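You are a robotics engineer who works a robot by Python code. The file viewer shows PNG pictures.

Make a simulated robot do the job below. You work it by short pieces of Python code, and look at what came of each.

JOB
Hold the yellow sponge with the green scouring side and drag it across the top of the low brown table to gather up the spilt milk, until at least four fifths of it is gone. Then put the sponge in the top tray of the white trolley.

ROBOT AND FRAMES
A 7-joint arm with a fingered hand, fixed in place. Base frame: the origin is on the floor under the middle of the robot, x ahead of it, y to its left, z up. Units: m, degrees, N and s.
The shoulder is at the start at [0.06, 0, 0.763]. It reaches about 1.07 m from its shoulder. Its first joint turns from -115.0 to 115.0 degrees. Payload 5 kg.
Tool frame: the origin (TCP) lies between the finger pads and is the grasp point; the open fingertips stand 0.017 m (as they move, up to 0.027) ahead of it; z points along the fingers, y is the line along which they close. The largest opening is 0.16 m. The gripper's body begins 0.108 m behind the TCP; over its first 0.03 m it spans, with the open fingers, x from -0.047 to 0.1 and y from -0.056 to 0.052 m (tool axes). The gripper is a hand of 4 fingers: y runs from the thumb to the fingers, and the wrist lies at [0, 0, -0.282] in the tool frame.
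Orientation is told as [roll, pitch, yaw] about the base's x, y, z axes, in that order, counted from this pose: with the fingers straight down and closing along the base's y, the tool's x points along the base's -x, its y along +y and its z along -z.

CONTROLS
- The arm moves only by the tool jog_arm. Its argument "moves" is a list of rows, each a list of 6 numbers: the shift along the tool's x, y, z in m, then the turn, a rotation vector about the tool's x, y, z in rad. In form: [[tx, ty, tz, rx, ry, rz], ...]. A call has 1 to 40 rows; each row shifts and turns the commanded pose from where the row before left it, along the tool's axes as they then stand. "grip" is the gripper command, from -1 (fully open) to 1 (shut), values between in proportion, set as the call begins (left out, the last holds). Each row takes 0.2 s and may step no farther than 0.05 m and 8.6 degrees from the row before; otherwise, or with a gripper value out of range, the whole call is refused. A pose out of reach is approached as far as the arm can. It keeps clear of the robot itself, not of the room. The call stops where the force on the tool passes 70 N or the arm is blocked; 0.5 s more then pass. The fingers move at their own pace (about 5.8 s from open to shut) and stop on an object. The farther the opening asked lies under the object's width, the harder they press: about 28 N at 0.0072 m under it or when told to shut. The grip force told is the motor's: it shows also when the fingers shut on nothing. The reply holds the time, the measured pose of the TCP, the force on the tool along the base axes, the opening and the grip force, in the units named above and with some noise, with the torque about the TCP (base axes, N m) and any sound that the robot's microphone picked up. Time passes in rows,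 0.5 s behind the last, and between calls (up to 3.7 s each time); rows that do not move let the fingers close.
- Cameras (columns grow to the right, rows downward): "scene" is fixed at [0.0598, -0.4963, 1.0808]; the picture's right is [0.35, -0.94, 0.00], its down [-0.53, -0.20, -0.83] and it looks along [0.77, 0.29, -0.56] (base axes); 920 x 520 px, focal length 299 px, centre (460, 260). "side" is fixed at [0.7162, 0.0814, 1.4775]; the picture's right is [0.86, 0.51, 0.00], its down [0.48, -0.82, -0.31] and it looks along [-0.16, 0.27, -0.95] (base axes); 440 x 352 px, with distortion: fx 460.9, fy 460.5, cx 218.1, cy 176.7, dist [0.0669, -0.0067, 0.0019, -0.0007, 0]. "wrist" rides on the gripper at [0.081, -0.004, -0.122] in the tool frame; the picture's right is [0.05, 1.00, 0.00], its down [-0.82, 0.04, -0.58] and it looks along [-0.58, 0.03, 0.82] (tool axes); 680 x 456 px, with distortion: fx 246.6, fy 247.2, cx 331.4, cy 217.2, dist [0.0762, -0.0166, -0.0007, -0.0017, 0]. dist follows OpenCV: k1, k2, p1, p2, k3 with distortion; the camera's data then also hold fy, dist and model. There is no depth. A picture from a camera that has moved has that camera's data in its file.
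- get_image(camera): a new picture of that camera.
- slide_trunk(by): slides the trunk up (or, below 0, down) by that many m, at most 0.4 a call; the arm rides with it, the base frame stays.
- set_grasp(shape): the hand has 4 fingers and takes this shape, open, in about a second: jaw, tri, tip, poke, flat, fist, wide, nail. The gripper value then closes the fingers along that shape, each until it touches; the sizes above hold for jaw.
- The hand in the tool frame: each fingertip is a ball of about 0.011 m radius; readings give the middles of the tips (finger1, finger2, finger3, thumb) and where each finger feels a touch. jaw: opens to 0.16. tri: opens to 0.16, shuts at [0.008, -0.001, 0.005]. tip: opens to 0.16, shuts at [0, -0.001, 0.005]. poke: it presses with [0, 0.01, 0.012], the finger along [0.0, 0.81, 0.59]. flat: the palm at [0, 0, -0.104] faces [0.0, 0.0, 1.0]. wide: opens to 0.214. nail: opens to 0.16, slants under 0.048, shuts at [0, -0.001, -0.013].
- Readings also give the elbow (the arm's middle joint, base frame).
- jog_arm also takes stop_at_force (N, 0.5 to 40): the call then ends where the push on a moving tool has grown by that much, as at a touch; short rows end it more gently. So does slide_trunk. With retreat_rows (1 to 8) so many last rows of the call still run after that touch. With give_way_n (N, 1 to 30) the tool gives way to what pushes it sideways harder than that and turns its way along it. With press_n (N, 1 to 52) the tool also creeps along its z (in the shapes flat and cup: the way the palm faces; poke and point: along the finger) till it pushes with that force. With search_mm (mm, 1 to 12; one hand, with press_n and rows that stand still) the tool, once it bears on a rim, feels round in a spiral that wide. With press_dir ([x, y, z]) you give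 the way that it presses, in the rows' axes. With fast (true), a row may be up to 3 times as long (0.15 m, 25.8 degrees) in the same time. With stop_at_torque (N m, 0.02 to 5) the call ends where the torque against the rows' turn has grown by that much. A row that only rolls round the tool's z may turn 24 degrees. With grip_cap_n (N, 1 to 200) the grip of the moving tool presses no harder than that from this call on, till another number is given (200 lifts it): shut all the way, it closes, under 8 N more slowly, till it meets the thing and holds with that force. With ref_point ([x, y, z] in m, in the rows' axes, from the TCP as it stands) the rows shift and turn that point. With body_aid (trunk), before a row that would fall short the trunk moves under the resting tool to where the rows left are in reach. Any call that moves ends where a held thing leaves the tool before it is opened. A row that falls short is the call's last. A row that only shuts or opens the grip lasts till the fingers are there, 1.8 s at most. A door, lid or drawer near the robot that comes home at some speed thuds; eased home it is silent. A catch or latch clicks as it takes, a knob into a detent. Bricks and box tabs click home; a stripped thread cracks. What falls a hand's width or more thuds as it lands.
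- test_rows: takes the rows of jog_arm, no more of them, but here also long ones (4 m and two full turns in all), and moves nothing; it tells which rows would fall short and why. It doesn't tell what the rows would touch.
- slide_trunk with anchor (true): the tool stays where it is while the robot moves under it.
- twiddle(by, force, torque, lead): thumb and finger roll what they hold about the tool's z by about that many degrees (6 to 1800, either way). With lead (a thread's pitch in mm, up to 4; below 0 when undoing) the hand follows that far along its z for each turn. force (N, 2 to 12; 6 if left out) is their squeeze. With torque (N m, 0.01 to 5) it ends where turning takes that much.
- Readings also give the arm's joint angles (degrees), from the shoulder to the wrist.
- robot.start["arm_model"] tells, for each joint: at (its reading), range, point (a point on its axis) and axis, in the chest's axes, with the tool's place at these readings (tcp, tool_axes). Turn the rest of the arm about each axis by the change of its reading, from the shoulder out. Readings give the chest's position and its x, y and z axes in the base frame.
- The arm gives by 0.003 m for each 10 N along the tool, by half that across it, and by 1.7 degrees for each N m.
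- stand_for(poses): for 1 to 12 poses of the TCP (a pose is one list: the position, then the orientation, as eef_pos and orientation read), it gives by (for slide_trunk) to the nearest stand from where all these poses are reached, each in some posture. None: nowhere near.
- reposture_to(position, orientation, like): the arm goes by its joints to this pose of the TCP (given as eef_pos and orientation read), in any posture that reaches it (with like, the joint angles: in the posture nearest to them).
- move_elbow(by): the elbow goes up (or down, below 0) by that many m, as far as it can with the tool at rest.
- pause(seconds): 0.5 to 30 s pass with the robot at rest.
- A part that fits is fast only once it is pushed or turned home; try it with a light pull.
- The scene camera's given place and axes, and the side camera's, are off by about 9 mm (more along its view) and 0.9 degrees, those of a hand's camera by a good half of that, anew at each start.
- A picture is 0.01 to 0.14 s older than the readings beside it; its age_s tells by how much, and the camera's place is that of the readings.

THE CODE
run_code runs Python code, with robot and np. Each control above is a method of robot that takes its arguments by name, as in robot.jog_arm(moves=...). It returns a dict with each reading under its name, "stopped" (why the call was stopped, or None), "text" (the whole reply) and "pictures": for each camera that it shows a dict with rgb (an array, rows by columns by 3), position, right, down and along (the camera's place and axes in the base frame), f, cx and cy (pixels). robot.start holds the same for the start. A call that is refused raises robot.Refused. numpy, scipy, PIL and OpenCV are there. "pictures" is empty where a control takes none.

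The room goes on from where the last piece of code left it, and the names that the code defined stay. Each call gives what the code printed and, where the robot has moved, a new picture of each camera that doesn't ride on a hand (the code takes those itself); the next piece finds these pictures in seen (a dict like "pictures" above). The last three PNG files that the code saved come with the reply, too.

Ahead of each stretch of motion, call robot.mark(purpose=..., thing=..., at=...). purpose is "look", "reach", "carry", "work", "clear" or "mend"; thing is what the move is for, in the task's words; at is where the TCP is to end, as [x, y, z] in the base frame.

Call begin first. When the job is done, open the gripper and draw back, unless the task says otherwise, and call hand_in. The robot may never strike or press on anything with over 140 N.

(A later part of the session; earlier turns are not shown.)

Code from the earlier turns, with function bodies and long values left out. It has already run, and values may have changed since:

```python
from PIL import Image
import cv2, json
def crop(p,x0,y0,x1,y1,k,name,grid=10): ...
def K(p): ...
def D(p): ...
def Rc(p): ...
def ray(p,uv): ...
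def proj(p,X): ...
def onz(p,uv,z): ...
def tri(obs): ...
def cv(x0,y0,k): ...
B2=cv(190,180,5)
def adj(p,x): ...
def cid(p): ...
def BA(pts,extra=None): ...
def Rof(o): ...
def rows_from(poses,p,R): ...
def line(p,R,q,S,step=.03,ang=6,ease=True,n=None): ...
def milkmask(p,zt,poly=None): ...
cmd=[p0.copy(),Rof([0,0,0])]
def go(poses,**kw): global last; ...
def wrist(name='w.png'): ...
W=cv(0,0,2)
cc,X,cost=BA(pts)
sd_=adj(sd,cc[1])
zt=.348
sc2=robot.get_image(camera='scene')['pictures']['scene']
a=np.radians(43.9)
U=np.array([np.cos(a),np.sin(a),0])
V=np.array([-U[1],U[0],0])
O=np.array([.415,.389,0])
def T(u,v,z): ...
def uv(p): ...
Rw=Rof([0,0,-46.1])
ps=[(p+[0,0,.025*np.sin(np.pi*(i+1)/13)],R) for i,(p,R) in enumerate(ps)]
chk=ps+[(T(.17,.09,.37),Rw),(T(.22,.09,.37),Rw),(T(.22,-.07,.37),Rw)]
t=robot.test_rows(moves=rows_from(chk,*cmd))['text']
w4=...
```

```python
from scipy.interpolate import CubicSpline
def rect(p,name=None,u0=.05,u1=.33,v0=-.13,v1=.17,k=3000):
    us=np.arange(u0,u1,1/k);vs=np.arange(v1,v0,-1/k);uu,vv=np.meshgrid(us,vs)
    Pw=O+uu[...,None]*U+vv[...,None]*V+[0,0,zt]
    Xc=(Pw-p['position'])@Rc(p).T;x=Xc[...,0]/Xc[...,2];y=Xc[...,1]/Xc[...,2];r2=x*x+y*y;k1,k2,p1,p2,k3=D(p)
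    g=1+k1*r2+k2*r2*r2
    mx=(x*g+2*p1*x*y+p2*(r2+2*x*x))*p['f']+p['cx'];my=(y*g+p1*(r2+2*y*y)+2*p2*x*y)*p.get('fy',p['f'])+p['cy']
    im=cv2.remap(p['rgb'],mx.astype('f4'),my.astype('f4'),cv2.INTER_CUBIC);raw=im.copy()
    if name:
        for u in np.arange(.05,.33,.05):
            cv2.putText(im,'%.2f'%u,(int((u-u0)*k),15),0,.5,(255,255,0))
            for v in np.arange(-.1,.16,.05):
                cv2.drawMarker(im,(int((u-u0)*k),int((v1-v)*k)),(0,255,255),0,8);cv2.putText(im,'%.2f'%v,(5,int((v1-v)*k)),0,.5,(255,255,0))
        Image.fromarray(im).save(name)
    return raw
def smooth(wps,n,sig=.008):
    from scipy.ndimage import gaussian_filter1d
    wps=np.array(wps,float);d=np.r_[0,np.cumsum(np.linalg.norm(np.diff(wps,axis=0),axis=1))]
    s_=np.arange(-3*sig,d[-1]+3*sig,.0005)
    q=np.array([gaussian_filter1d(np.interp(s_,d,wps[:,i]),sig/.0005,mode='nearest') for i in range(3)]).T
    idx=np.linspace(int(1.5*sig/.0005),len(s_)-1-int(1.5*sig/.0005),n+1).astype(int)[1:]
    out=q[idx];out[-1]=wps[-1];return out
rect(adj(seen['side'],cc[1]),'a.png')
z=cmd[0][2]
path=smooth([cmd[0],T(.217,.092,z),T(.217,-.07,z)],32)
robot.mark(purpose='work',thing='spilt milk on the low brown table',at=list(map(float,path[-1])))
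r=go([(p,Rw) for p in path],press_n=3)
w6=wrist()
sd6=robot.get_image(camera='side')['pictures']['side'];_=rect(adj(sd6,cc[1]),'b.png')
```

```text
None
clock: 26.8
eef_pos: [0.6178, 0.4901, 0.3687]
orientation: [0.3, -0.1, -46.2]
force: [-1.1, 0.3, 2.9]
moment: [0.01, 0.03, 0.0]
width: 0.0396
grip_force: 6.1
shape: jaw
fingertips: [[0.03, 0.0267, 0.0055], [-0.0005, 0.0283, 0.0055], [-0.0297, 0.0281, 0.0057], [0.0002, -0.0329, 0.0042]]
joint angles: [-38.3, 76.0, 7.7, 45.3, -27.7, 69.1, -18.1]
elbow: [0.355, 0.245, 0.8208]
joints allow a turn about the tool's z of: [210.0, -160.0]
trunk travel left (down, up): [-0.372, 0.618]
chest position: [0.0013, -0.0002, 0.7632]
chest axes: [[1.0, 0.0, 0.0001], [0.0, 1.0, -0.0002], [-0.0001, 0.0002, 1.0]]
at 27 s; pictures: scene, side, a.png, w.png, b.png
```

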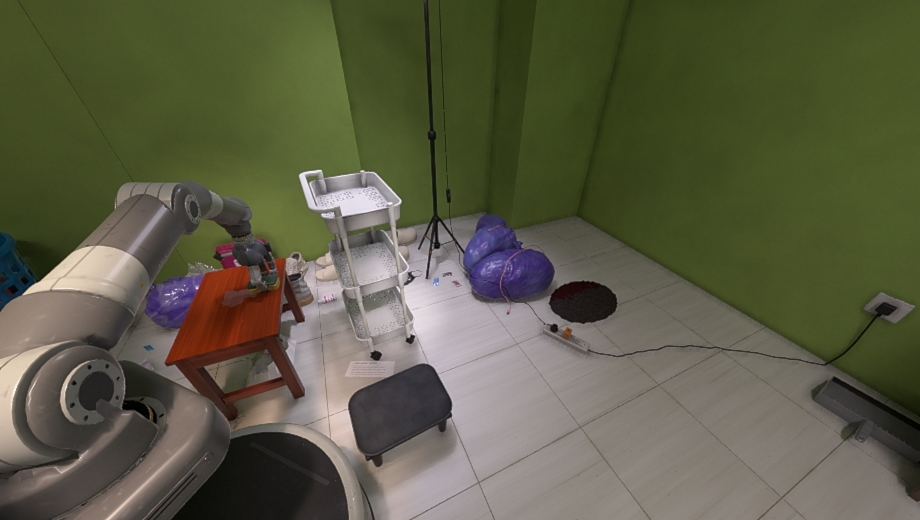

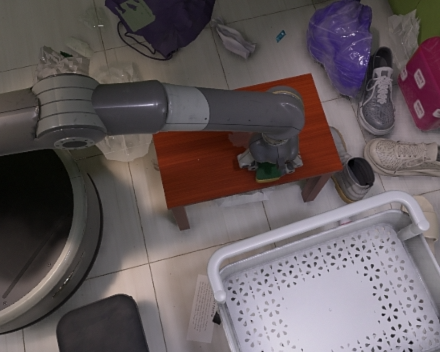

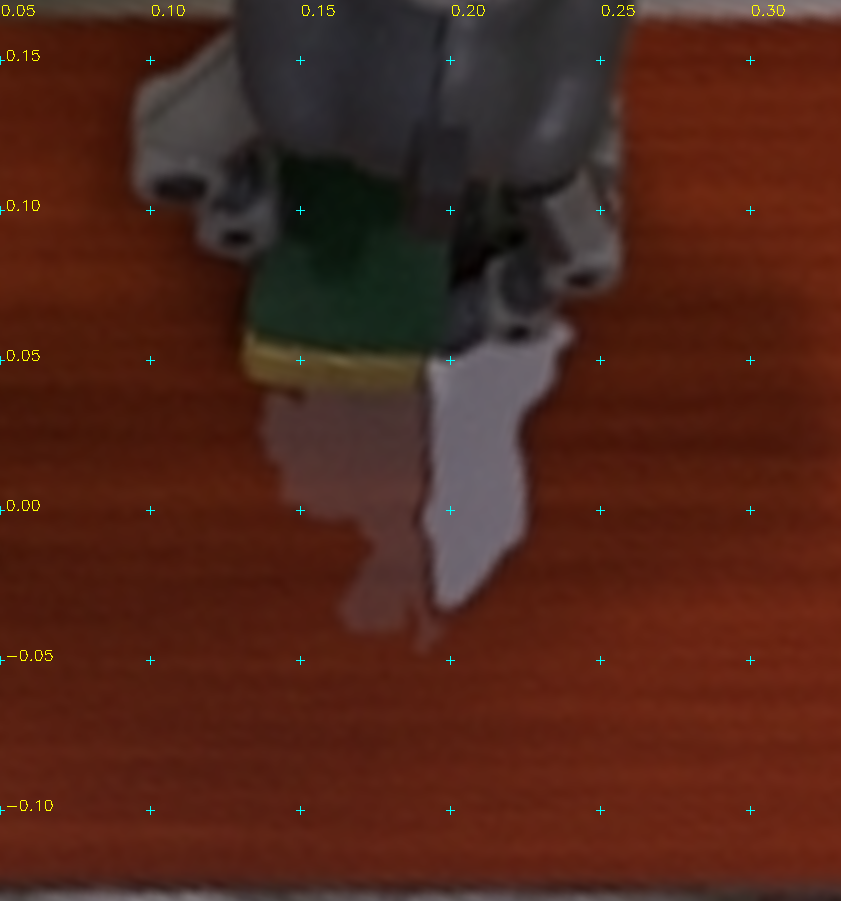

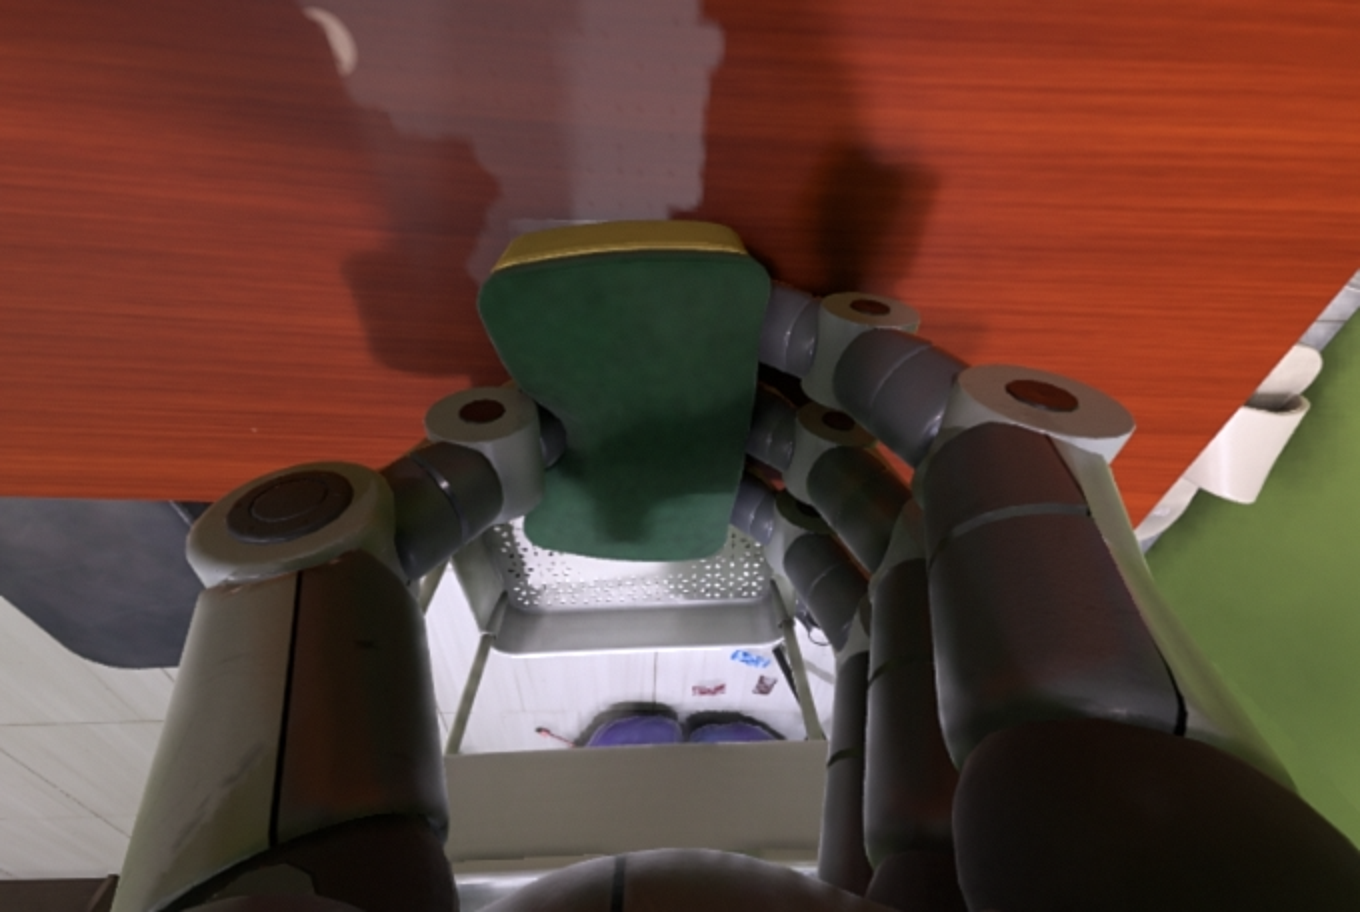

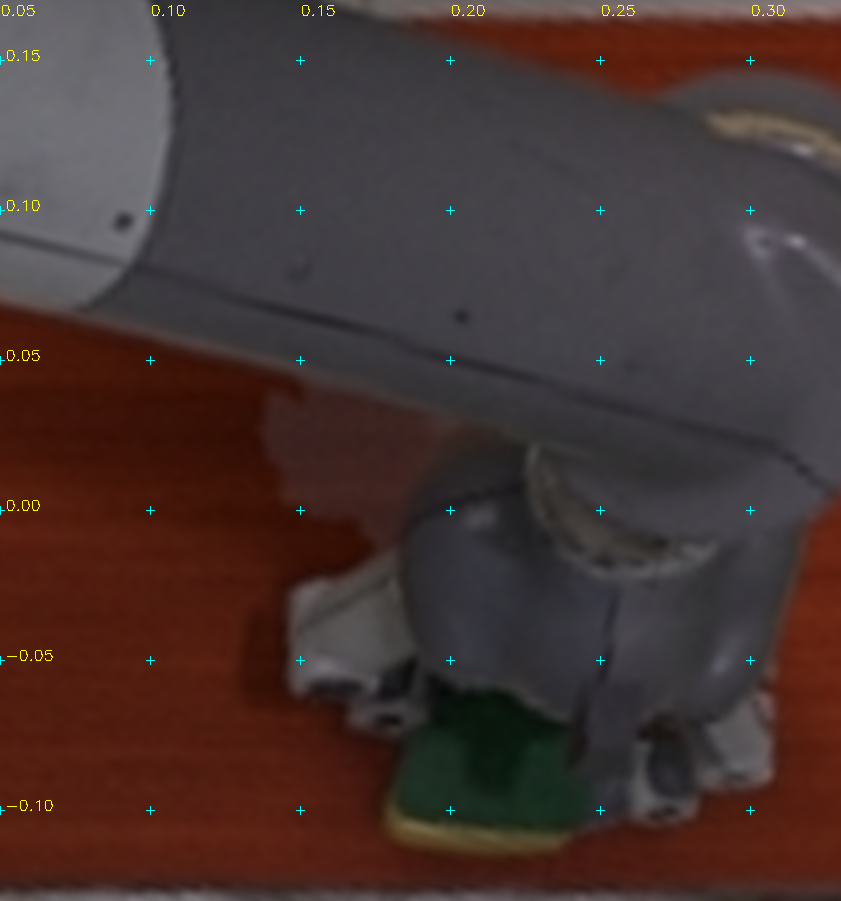

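```python
sc6=robot.get_image(camera='scene')['pictures']['scene']
a1=rect(adj(sc6,cc[0]),'a.png');a2=rect(adj(w6,cc[2]),'b.png');a3=rect(adj(w4,cc[2]),'c.png')
j=int((.17-.02)*3000)
for u in np.arange(.12,.25,.007):
    i=int((u-.05)*3000);print(round(u,3),a2[j-20:j+20,i-5:i+5].mean((0,1)).round(),a3[j-20:j+20,i-5:i+5].mean((0,1)).round())
```

```text
0.12 [19.  9.  8.] [45. 24. 22.]
0.127 [23. 11. 10.] [44. 21. 18.]
0.134 [26. 13. 12.] [46. 21. 18.]
0.141 [44. 33. 32.] [70. 58. 63.]
0.148 [39. 27. 27.] [ 96.  93. 104.]
0.155 [44. 30. 30.] [105. 101. 113.]
0.162 [48. 33. 33.] [111. 108. 120.]
0.169 [49. 33. 32.] [117. 113. 126.]
0.176 [52. 34. 34.] [122. 118. 131.]
0.183 [56. 37. 37.] [127. 122. 136.]
0.19 [61. 41. 41.] [132. 127. 141.]
0.197 [70. 50. 51.] [135. 130. 144.]
0.204 [75. 55. 56.] [138. 133. 148.]
0.211 [79. 57. 58.] [141. 135. 150.]
0.218 [82. 59. 59.] [142. 136. 151.]
0.225 [79. 46. 43.] [139. 133. 148.]
0.232 [72. 26. 16.] [114.  66.  65.]
0.239 [74. 25. 14.] [114.  41.  26.]
0.246 [80. 28. 16.] [116.  41.  25.]
at 27 s; pictures: a.png, b.png, c.png
```

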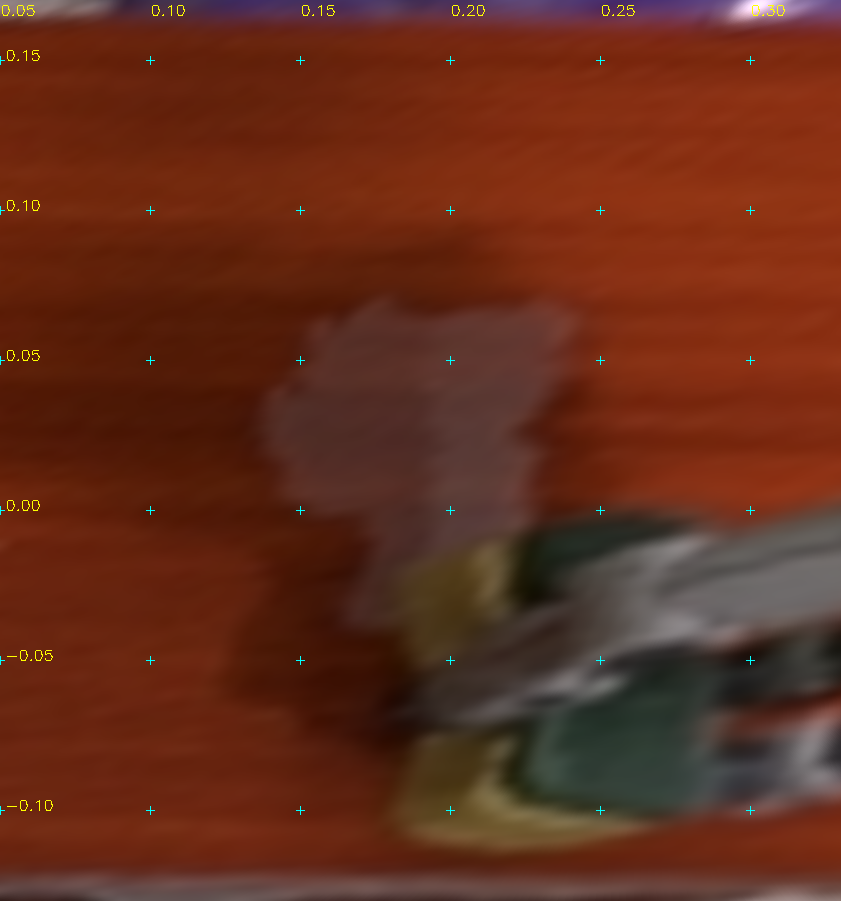

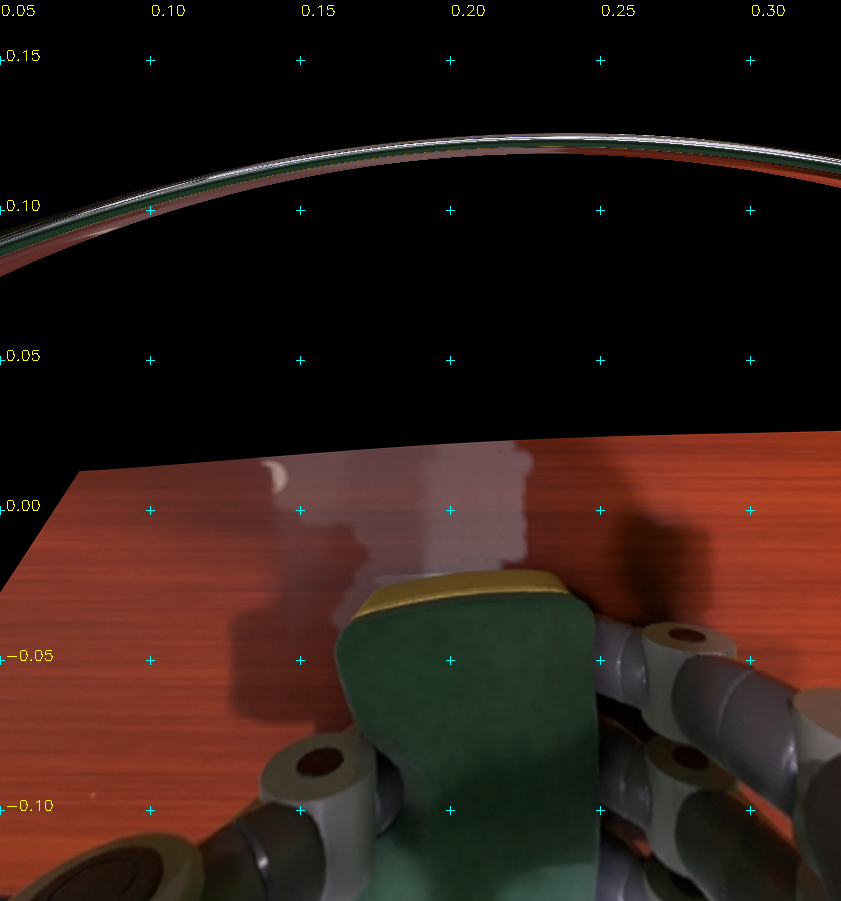

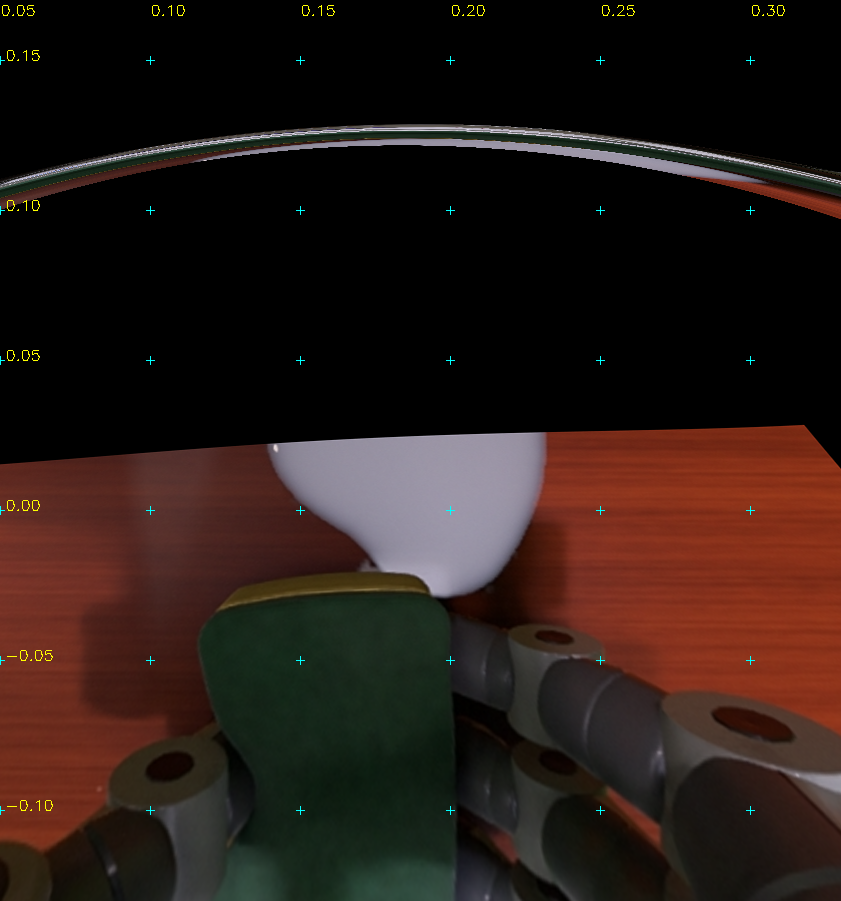

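```python
z=cmd[0][2]
path=smooth([cmd[0],T(.224,.028,z),T(.19,.024,z),T(.112,.022,z)],36,sig=.006)
robot.mark(purpose='work',thing='spilt milk on the low brown table',at=list(map(float,path[-1])))
r=go([(p,Rw) for p in path],press_n=4)
w7=wrist()
sd7=robot.get_image(camera='side')['pictures']['side'];_=rect(adj(sd7,cc[1]),'b.png')
```

```text
None
clock: 34.5
eef_pos: [0.483, 0.4836, 0.3684]
orientation: [0.5, -0.1, -46.2]
force: [1.2, 1.4, 3.7]
moment: [0.0, 0.03, 0.02]
width: 0.0396
grip_force: 1.8
shape: jaw
fingertips: [[0.0302, 0.0278, 0.0067], [0.0001, 0.0289, 0.0057], [-0.0299, 0.0288, 0.0065], [0.0003, -0.0337, 0.0036]]
touch: [-, -, -, [0.0004, -0.0392, 0.0194]]
joint angles: [-43.6, 59.9, 8.1, 80.0, -23.2, 46.9, -0.1]
elbow: [0.3124, 0.249, 0.9215]
joints allow a turn about the tool's z of: [230.0, -190.0]
trunk travel left (down, up): [-0.372, 0.618]
chest position: [0.0013, -0.0002, 0.7632]
chest axes: [[1.0, 0.0, 0.0001], [0.0, 1.0, -0.0001], [-0.0001, 0.0001, 1.0]]
at 35 s; pictures: scene, side, w.png, b.png
```

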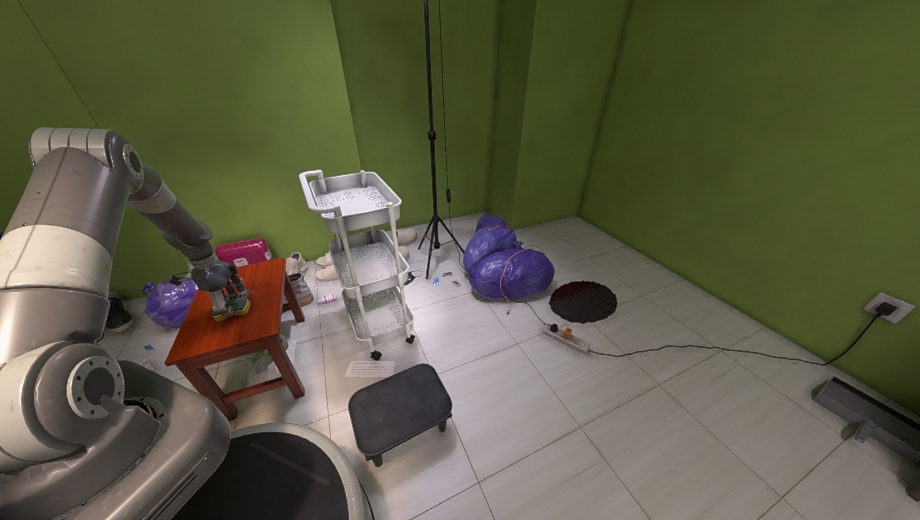

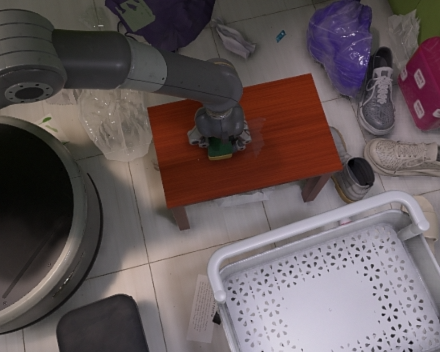

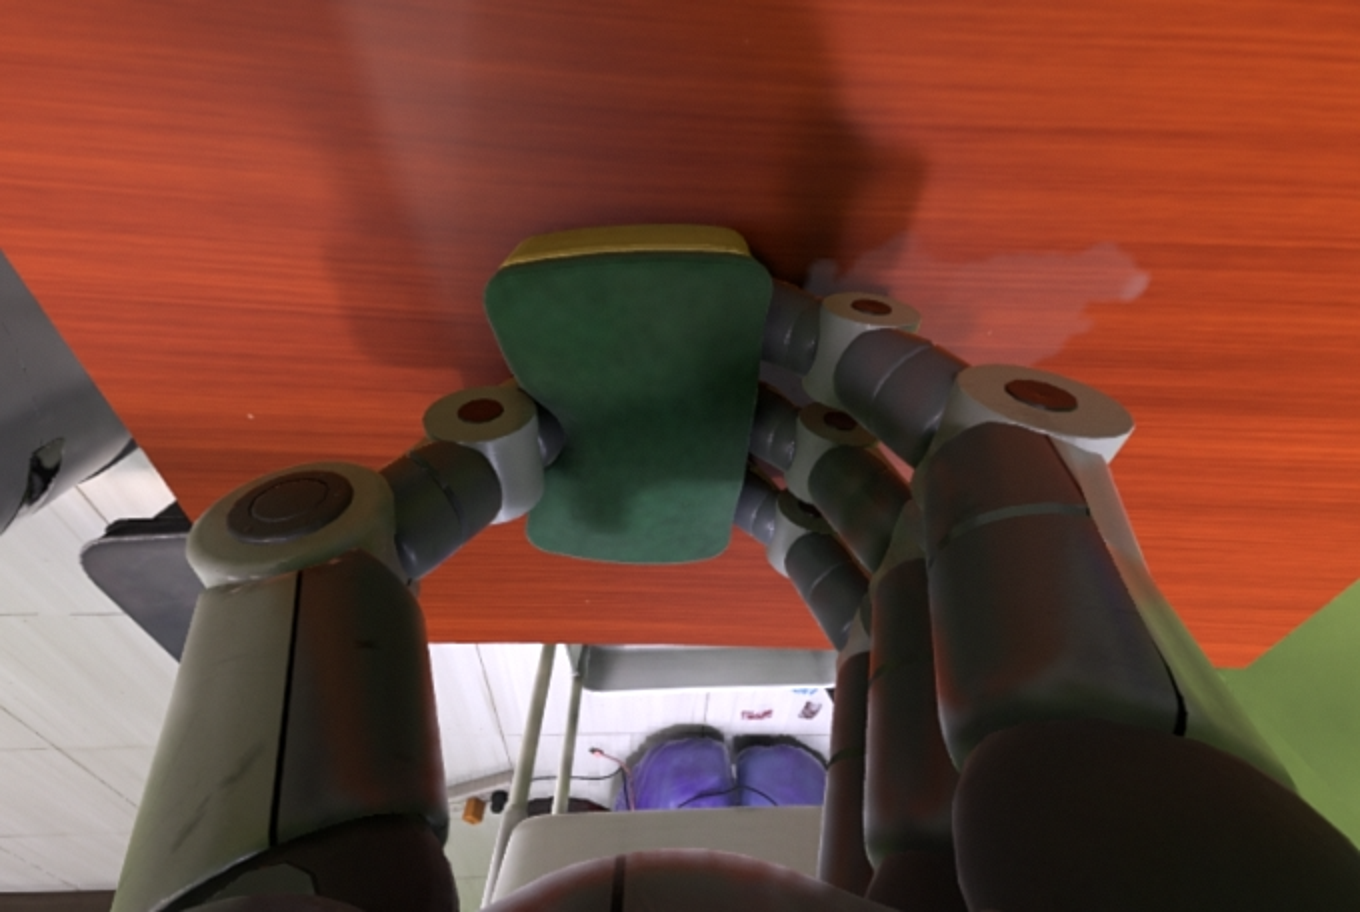

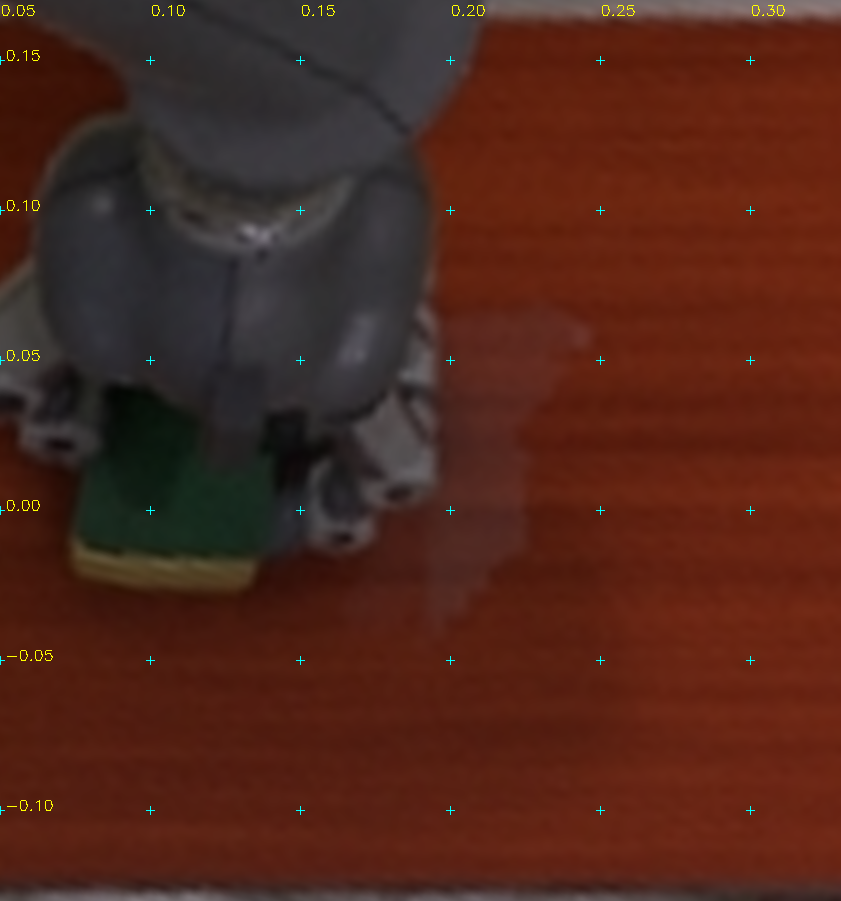

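```python
robot.mark(purpose='carry',thing='yellow sponge to the top tray of the white trolley',at=list(map(float,cmd[0]+[0,0,.22])))
r=robot.slide_trunk(by=.22);print(r['stopped'],r['text']);last=r
cmd[0]=np.array(r['eef_pos'])
w8=wrist()
sc8=robot.get_image(camera='scene')['pictures']['scene'];_=rect(adj(sc8,cc[0]),'b.png')
```

```text
None clock: 37.7
eef_pos: [0.481, 0.482, 0.5867]
orientation: [-0.1, 0.1, -46.2]
force: [0.1, 0.0, -0.2]
moment: [0.01, -0.02, 0.03]
width: 0.0408
grip_force: 3.6
shape: jaw
fingertips: [[0.0304, 0.0294, 0.0069], [-0.0007, 0.0299, 0.0069], [-0.0305, 0.0304, 0.0075], [0.0004, -0.0361, 0.0045]]
joint angles: [-43.5, 60.4, 8.1, 79.4, -23.0, 47.8, -0.8]
elbow: [0.3138, 0.2526, 1.1414]
trunk travel left (down, up): [-0.592, 0.398]
chest position: [0.0004, -0.0001, 0.9805]
chest axes: [[1.0, 0.0, 0.0], [0.0, 1.0, -0.0002], [0.0, 0.0002, 1.0]]
at 38 s; pictures: scene, side, w.png, b.png
```

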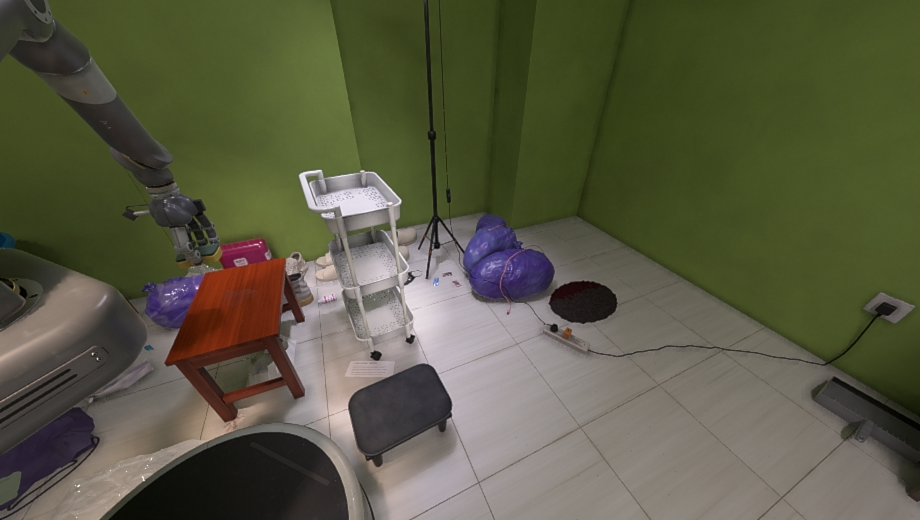

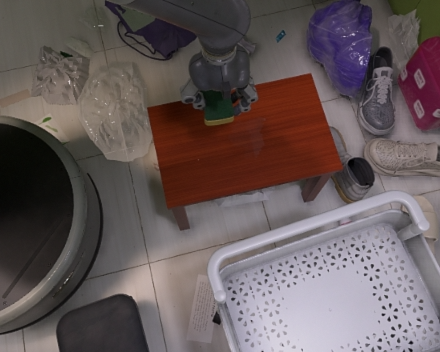

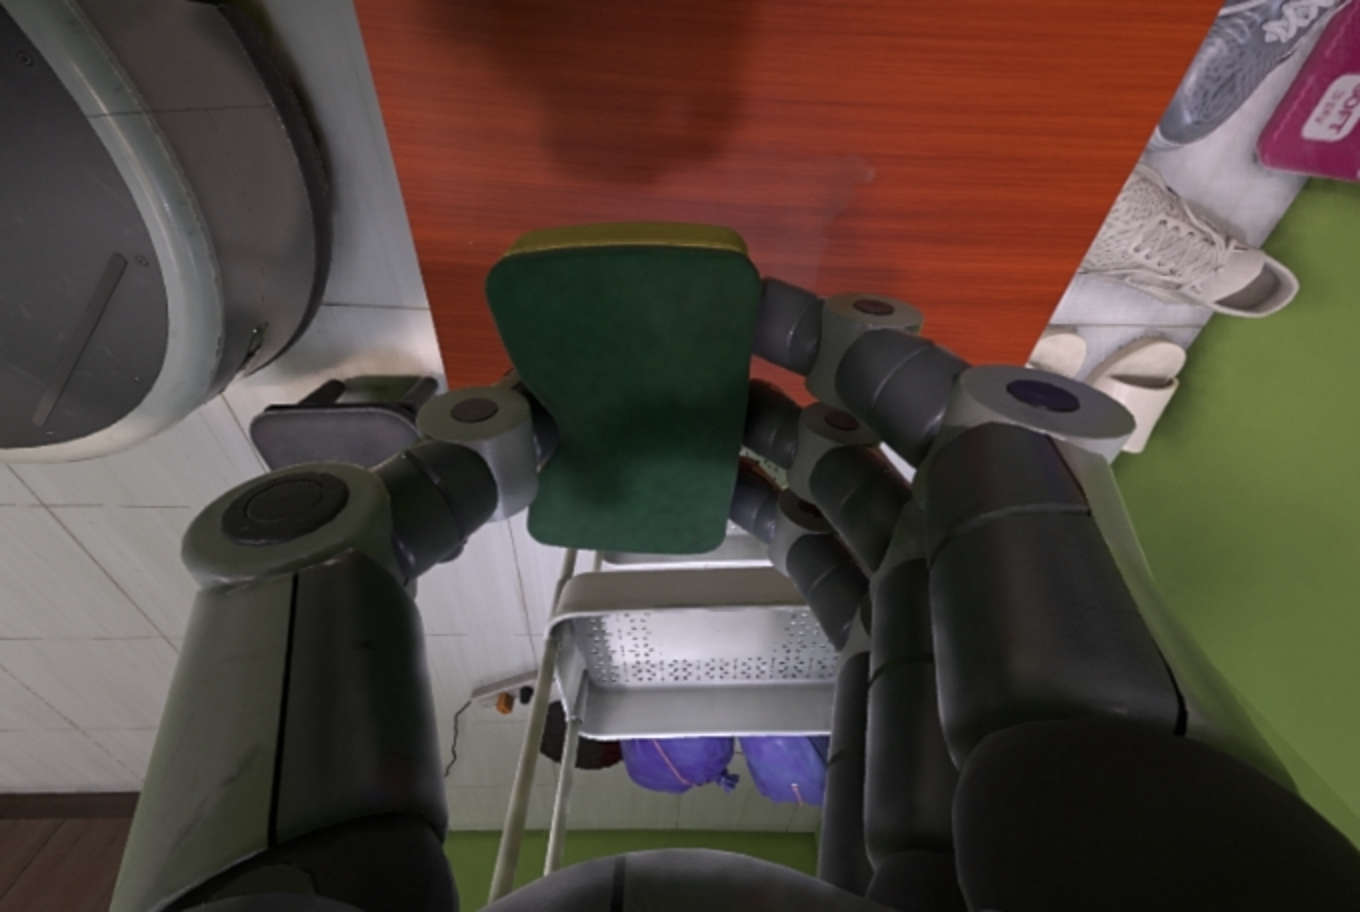

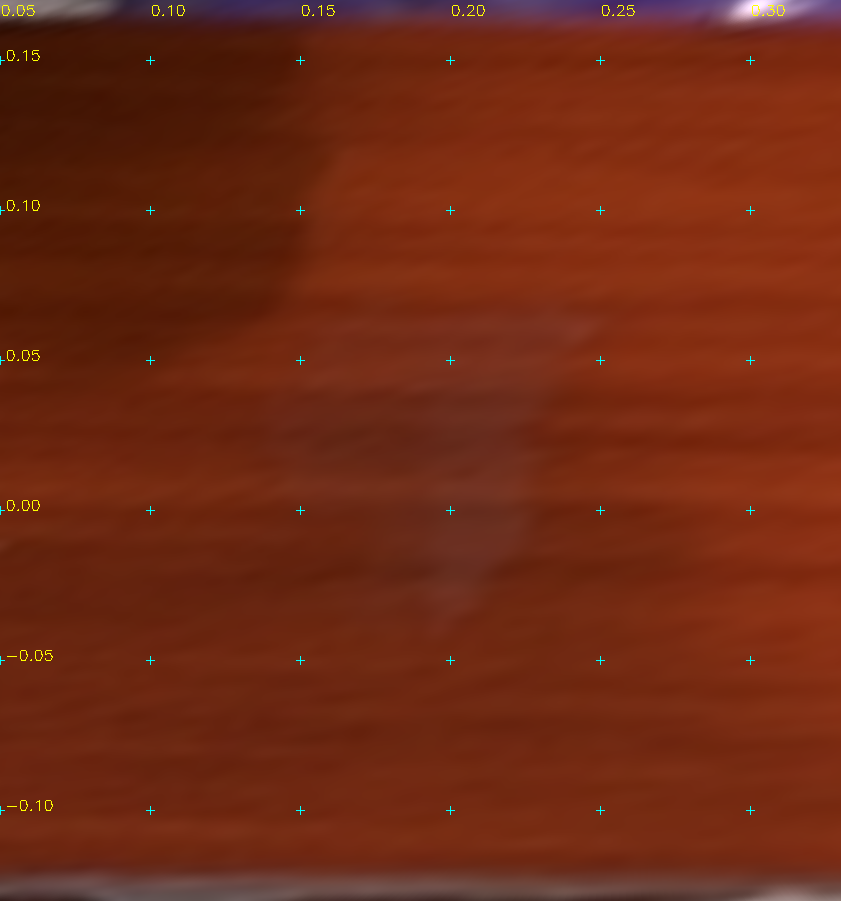

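```python
Ct=np.array([.868,.211,0]);L=np.array([.649,.760,0]);E=np.array([.760,-.649,0])
Pl=Ct-.072*L-.015*E
Rt=Rof([0,0,-46.1])
b=[cmd[0],np.array([.51,.45,.80]),np.array([.66,.31,.83]),Pl+[0,0,.77]]
n=20;t=np.arange(1,n+1)/n;t=.6*(3*t*t-2*t**3)+.4*t
path=[(1-a)**3*b[0]+3*a*(1-a)**2*b[1]+3*a*a*(1-a)*b[2]+a**3*b[3] for a in t]
for p in path: print(round((p-Ct)@E,3),round(p[2],3),end=' | ')
ps=[(p,Rt) for p in path]
print(np.linalg.norm(np.diff([cmd[0]]+path,axis=0),axis=1).max())
t=robot.test_rows(moves=rows_from(ps+[(Pl+[0,0,.70],Rt),(Pl+[0,0,.63],Rt)],*cmd))['text'];print(t)
if 'every row is in reach' in t:
    robot.mark(purpose='carry',thing='yellow sponge to the top tray of the white trolley',at=list(map(float,path[-1])))
    r=go(ps);w9=wrist()
```

```text
-0.467 0.602 | -0.461 0.621 | -0.453 0.643 | -0.442 0.667 | -0.428 0.691 | -0.41 0.714 | -0.389 0.735 | -0.364 0.753 | -0.335 0.769 | -0.304 0.781 | -0.271 0.79 | -0.237 0.795 | -0.202 0.797 | -0.167 0.797 | -0.134 0.794 | -0.103 0.79 | -0.075 0.785 | -0.05 0.779 | -0.03 0.774 | -0.015 0.77 | 0.035036016171243904
every row is in reach
fingertips at the last pose, as now bent (base frame): [[0.81, 0.208, 0.624], [0.832, 0.187, 0.624], [0.853, 0.165, 0.624], [0.784, 0.141, 0.627]]
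None
clock: 42.1
eef_pos: [0.8102, 0.1672, 0.7706]
orientation: [-0.1, 0.3, -46.2]
force: [-0.2, -0.2, 0.8]
moment: [-0.01, -0.01, 0.01]
width: 0.0408
grip_force: 2.6
shape: jaw
fingertips: [[0.0304, 0.0294, 0.0069], [-0.0007, 0.0299, 0.0069], [-0.0305, 0.0304, 0.0075], [0.0004, -0.0361, 0.0045]]
joint angles: [-11.3, 69.5, 4.4, 30.6, -33.1, 96.2, -59.4]
elbow: [0.4269, 0.0768, 1.0815]
joints allow a turn about the tool's z of: [240.0, -120.0]
trunk travel left (down, up): [-0.592, 0.398]
chest position: [0.0004, -0.0001, 0.9806]
chest axes: [[1.0, 0.0, 0.0], [0.0, 1.0, -0.0002], [0.0, 0.0002, 1.0]]
at 42 s; pictures: scene, side, w.png
```

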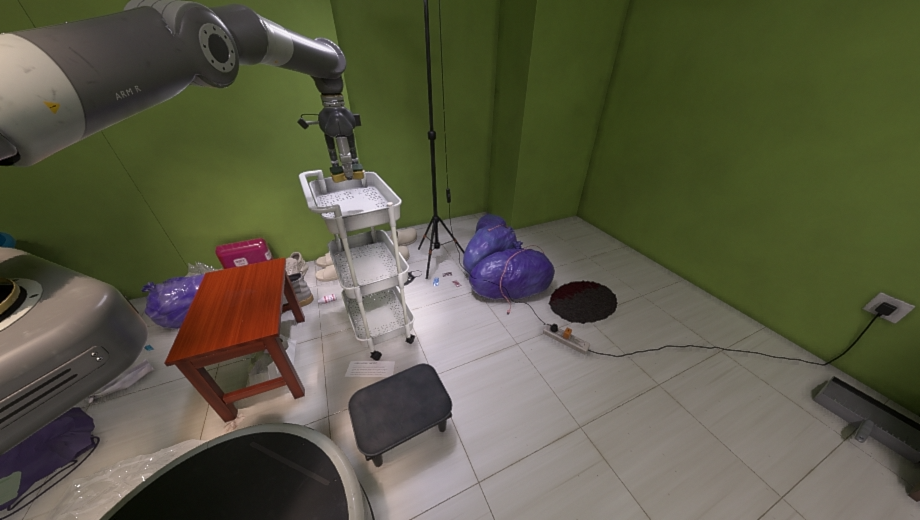

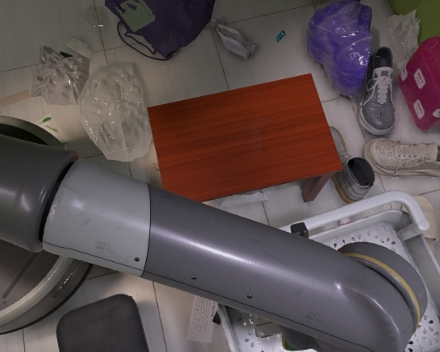

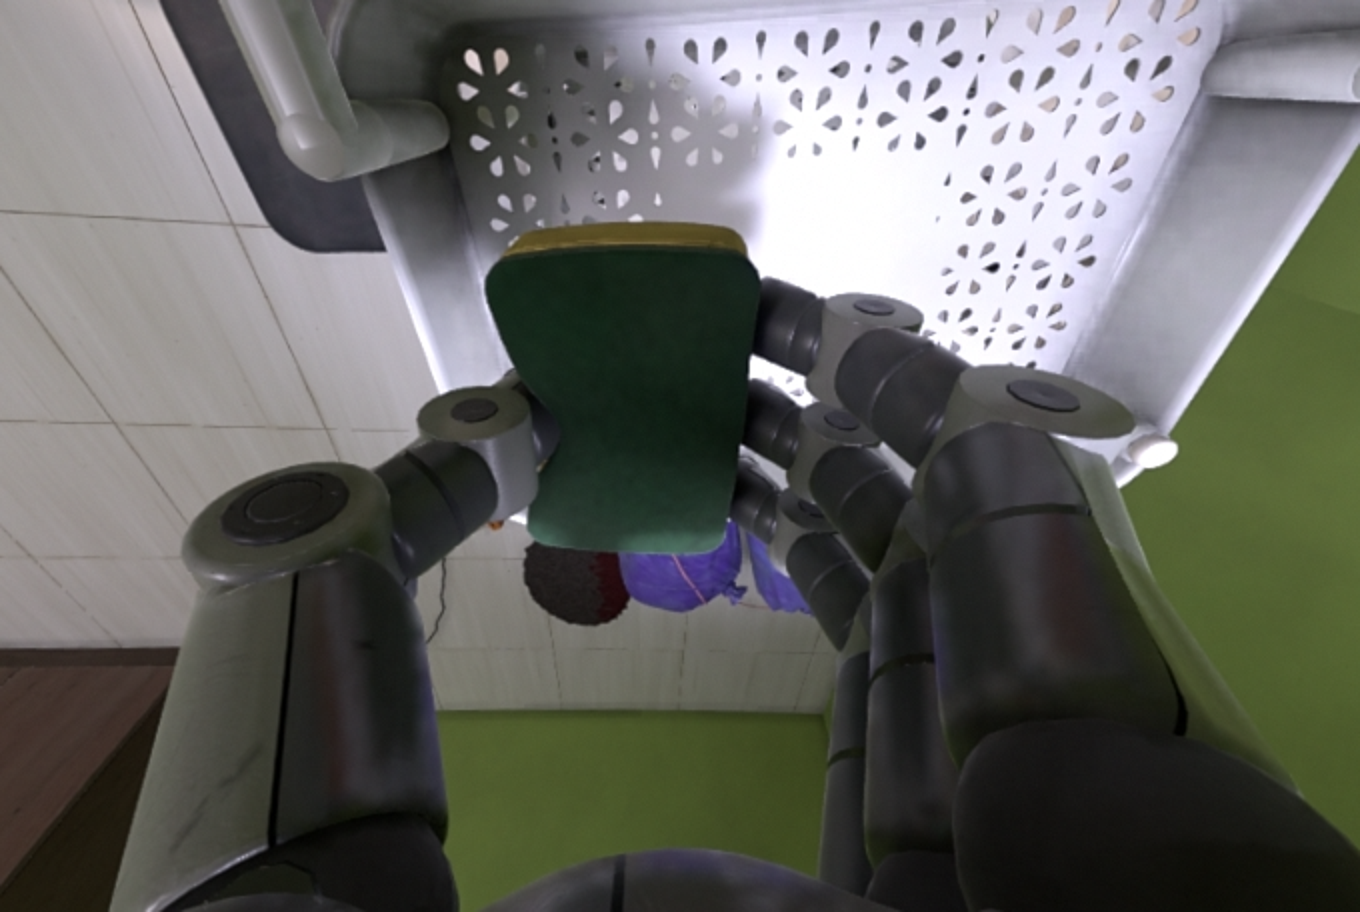

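```python
w9_=adj(w9,cc[2])
for nm,a_,b_ in [('Hnear',W(311,143),B2(151,580)),('f1',W(992,195),B2(908,461)),('f2',W(970,272),B2(953,559)),('f3',W(912,118),B2(733,404)),('f4',W(808,126),B2(621,449)),('f5',W(705,132),B2(498,493)),('f6',W(1022,110),B2(864,366))]:
    x,res=tri([(w9_,a_),(sd_,b_)]);print(nm,x.round(4),res)
for px,z in [(W(400,260),.672),(W(440,380),.672),(W(465,210),.612)]:
    q=onz(w9_,px,z);print(q.round(3),(q-Pl)@L,(q-Pl)@E)
```

```text
Hnear [0.691  0.1266 0.7022] [array([1.6, 2.6]), array([-0.4, -0.8])]
f1 [0.9068 0.3117 0.6043] [array([-0.6,  0.5]), array([ 0.1, -0.3])]
f2 [0.9337 0.2865 0.61  ] [array([-0.3,  0.2]), array([ 0.1, -0.2])]
f3 [0.8396 0.2917 0.6279] [array([-0.6,  0.5]), array([ 0.1, -0.3])]
f4 [0.815  0.2611 0.6043] [array([-0.3,  0.1]), array([ 0.1, -0.1])]
f5 [0.7831 0.2236 0.6021] [array([0.3, 0.4]), array([-0.2, -0.1])]
f6 [0.8768 0.3325 0.6129] [array([-0.3,  0.4]), array([ 0. , -0.2])]
[0.722 0.098 0.672] -0.1088263821692826 -0.022086460923206475
[0.765 0.059 0.672] -0.1103101048517527 0.035263428905436635
[0.723 0.111 0.612] -0.09819657004582949 -0.03013015418410126
at 42 s; pictures: none, as the robot has not moved
```

```python
robot.mark(purpose='carry',thing='yellow sponge to the top tray of the white trolley',at=list(map(float,Pl+[0,0,.634])))
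r=go(line(*cmd,Pl+[0,0,.655],Rt,n=8))
if not r['stopped'] and abs(r['force'][2])<2.5:
    r=go(line(*cmd,Pl+[0,0,.622],Rt,n=11,ease=False),stop_at_force=1.5)
w10=wrist()
sc10=robot.get_image(camera='scene')['pictures']['scene'];crop(sc10,280,120,420,250,8,'a.png')
```

```text
None
clock: 44.2
eef_pos: [0.8104, 0.1656, 0.6549]
orientation: [0.0, 0.0, -46.2]
force: [-0.2, 0.5, -0.2]
moment: [-0.01, -0.03, 0.0]
width: 0.0408
grip_force: 2.5
shape: jaw
fingertips: [[0.0304, 0.0294, 0.0069], [-0.0007, 0.0299, 0.0069], [-0.0305, 0.0304, 0.0075], [0.0004, -0.0361, 0.0045]]
joint angles: [-10.7, 76.4, 5.7, 34.0, -29.6, 82.6, -53.4]
elbow: [0.4394, 0.0764, 1.0324]
joints allow a turn about the tool's z of: [240.0, -120.0]
trunk travel left (down, up): [-0.592, 0.398]
chest position: [0.0005, -0.0002, 0.9806]
chest axes: [[1.0, 0.0, -0.0001], [0.0, 1.0, -0.0001], [0.0001, 0.0001, 1.0]]
stopped in row 8: the force on the tool changed by as much as was asked; the commanded pose now lies on the row's line, as far along as the tool got
clock: 46.4
eef_pos: [0.8105, 0.1663, 0.635]
orientation: [0.0, 0.0, -46.2]
force: [0.8, 1.0, 0.8]
moment: [0.02, -0.03, -0.01]
width: 0.0408
grip_force: 3.2
shape: jaw
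fingertips: [[0.0304, 0.0294, 0.0069], [-0.0007, 0.0299, 0.0069], [-0.0305, 0.0304, 0.0075], [0.0004, -0.0361, 0.0045]]
joint angles: [-10.8, 78.5, 5.8, 32.6, -29.3, 81.7, -53.1]
elbow: [0.4383, 0.0749, 1.0226]
joints allow a turn about the tool's z of: [240.0, -120.0]
trunk travel left (down, up): [-0.592, 0.398]
chest position: [0.0005, -0.0002, 0.9806]
chest axes: [[1.0, 0.0, -0.0001], [0.0, 1.0, -0.0001], [0.0001, 0.0001, 1.0]]
stopped in row 8: the force on the tool changed by as much as was asked; the commanded pose now lies on the row's line, as far along as the tool got
at 46 s; pictures: scene, side, w.png, a.png
```

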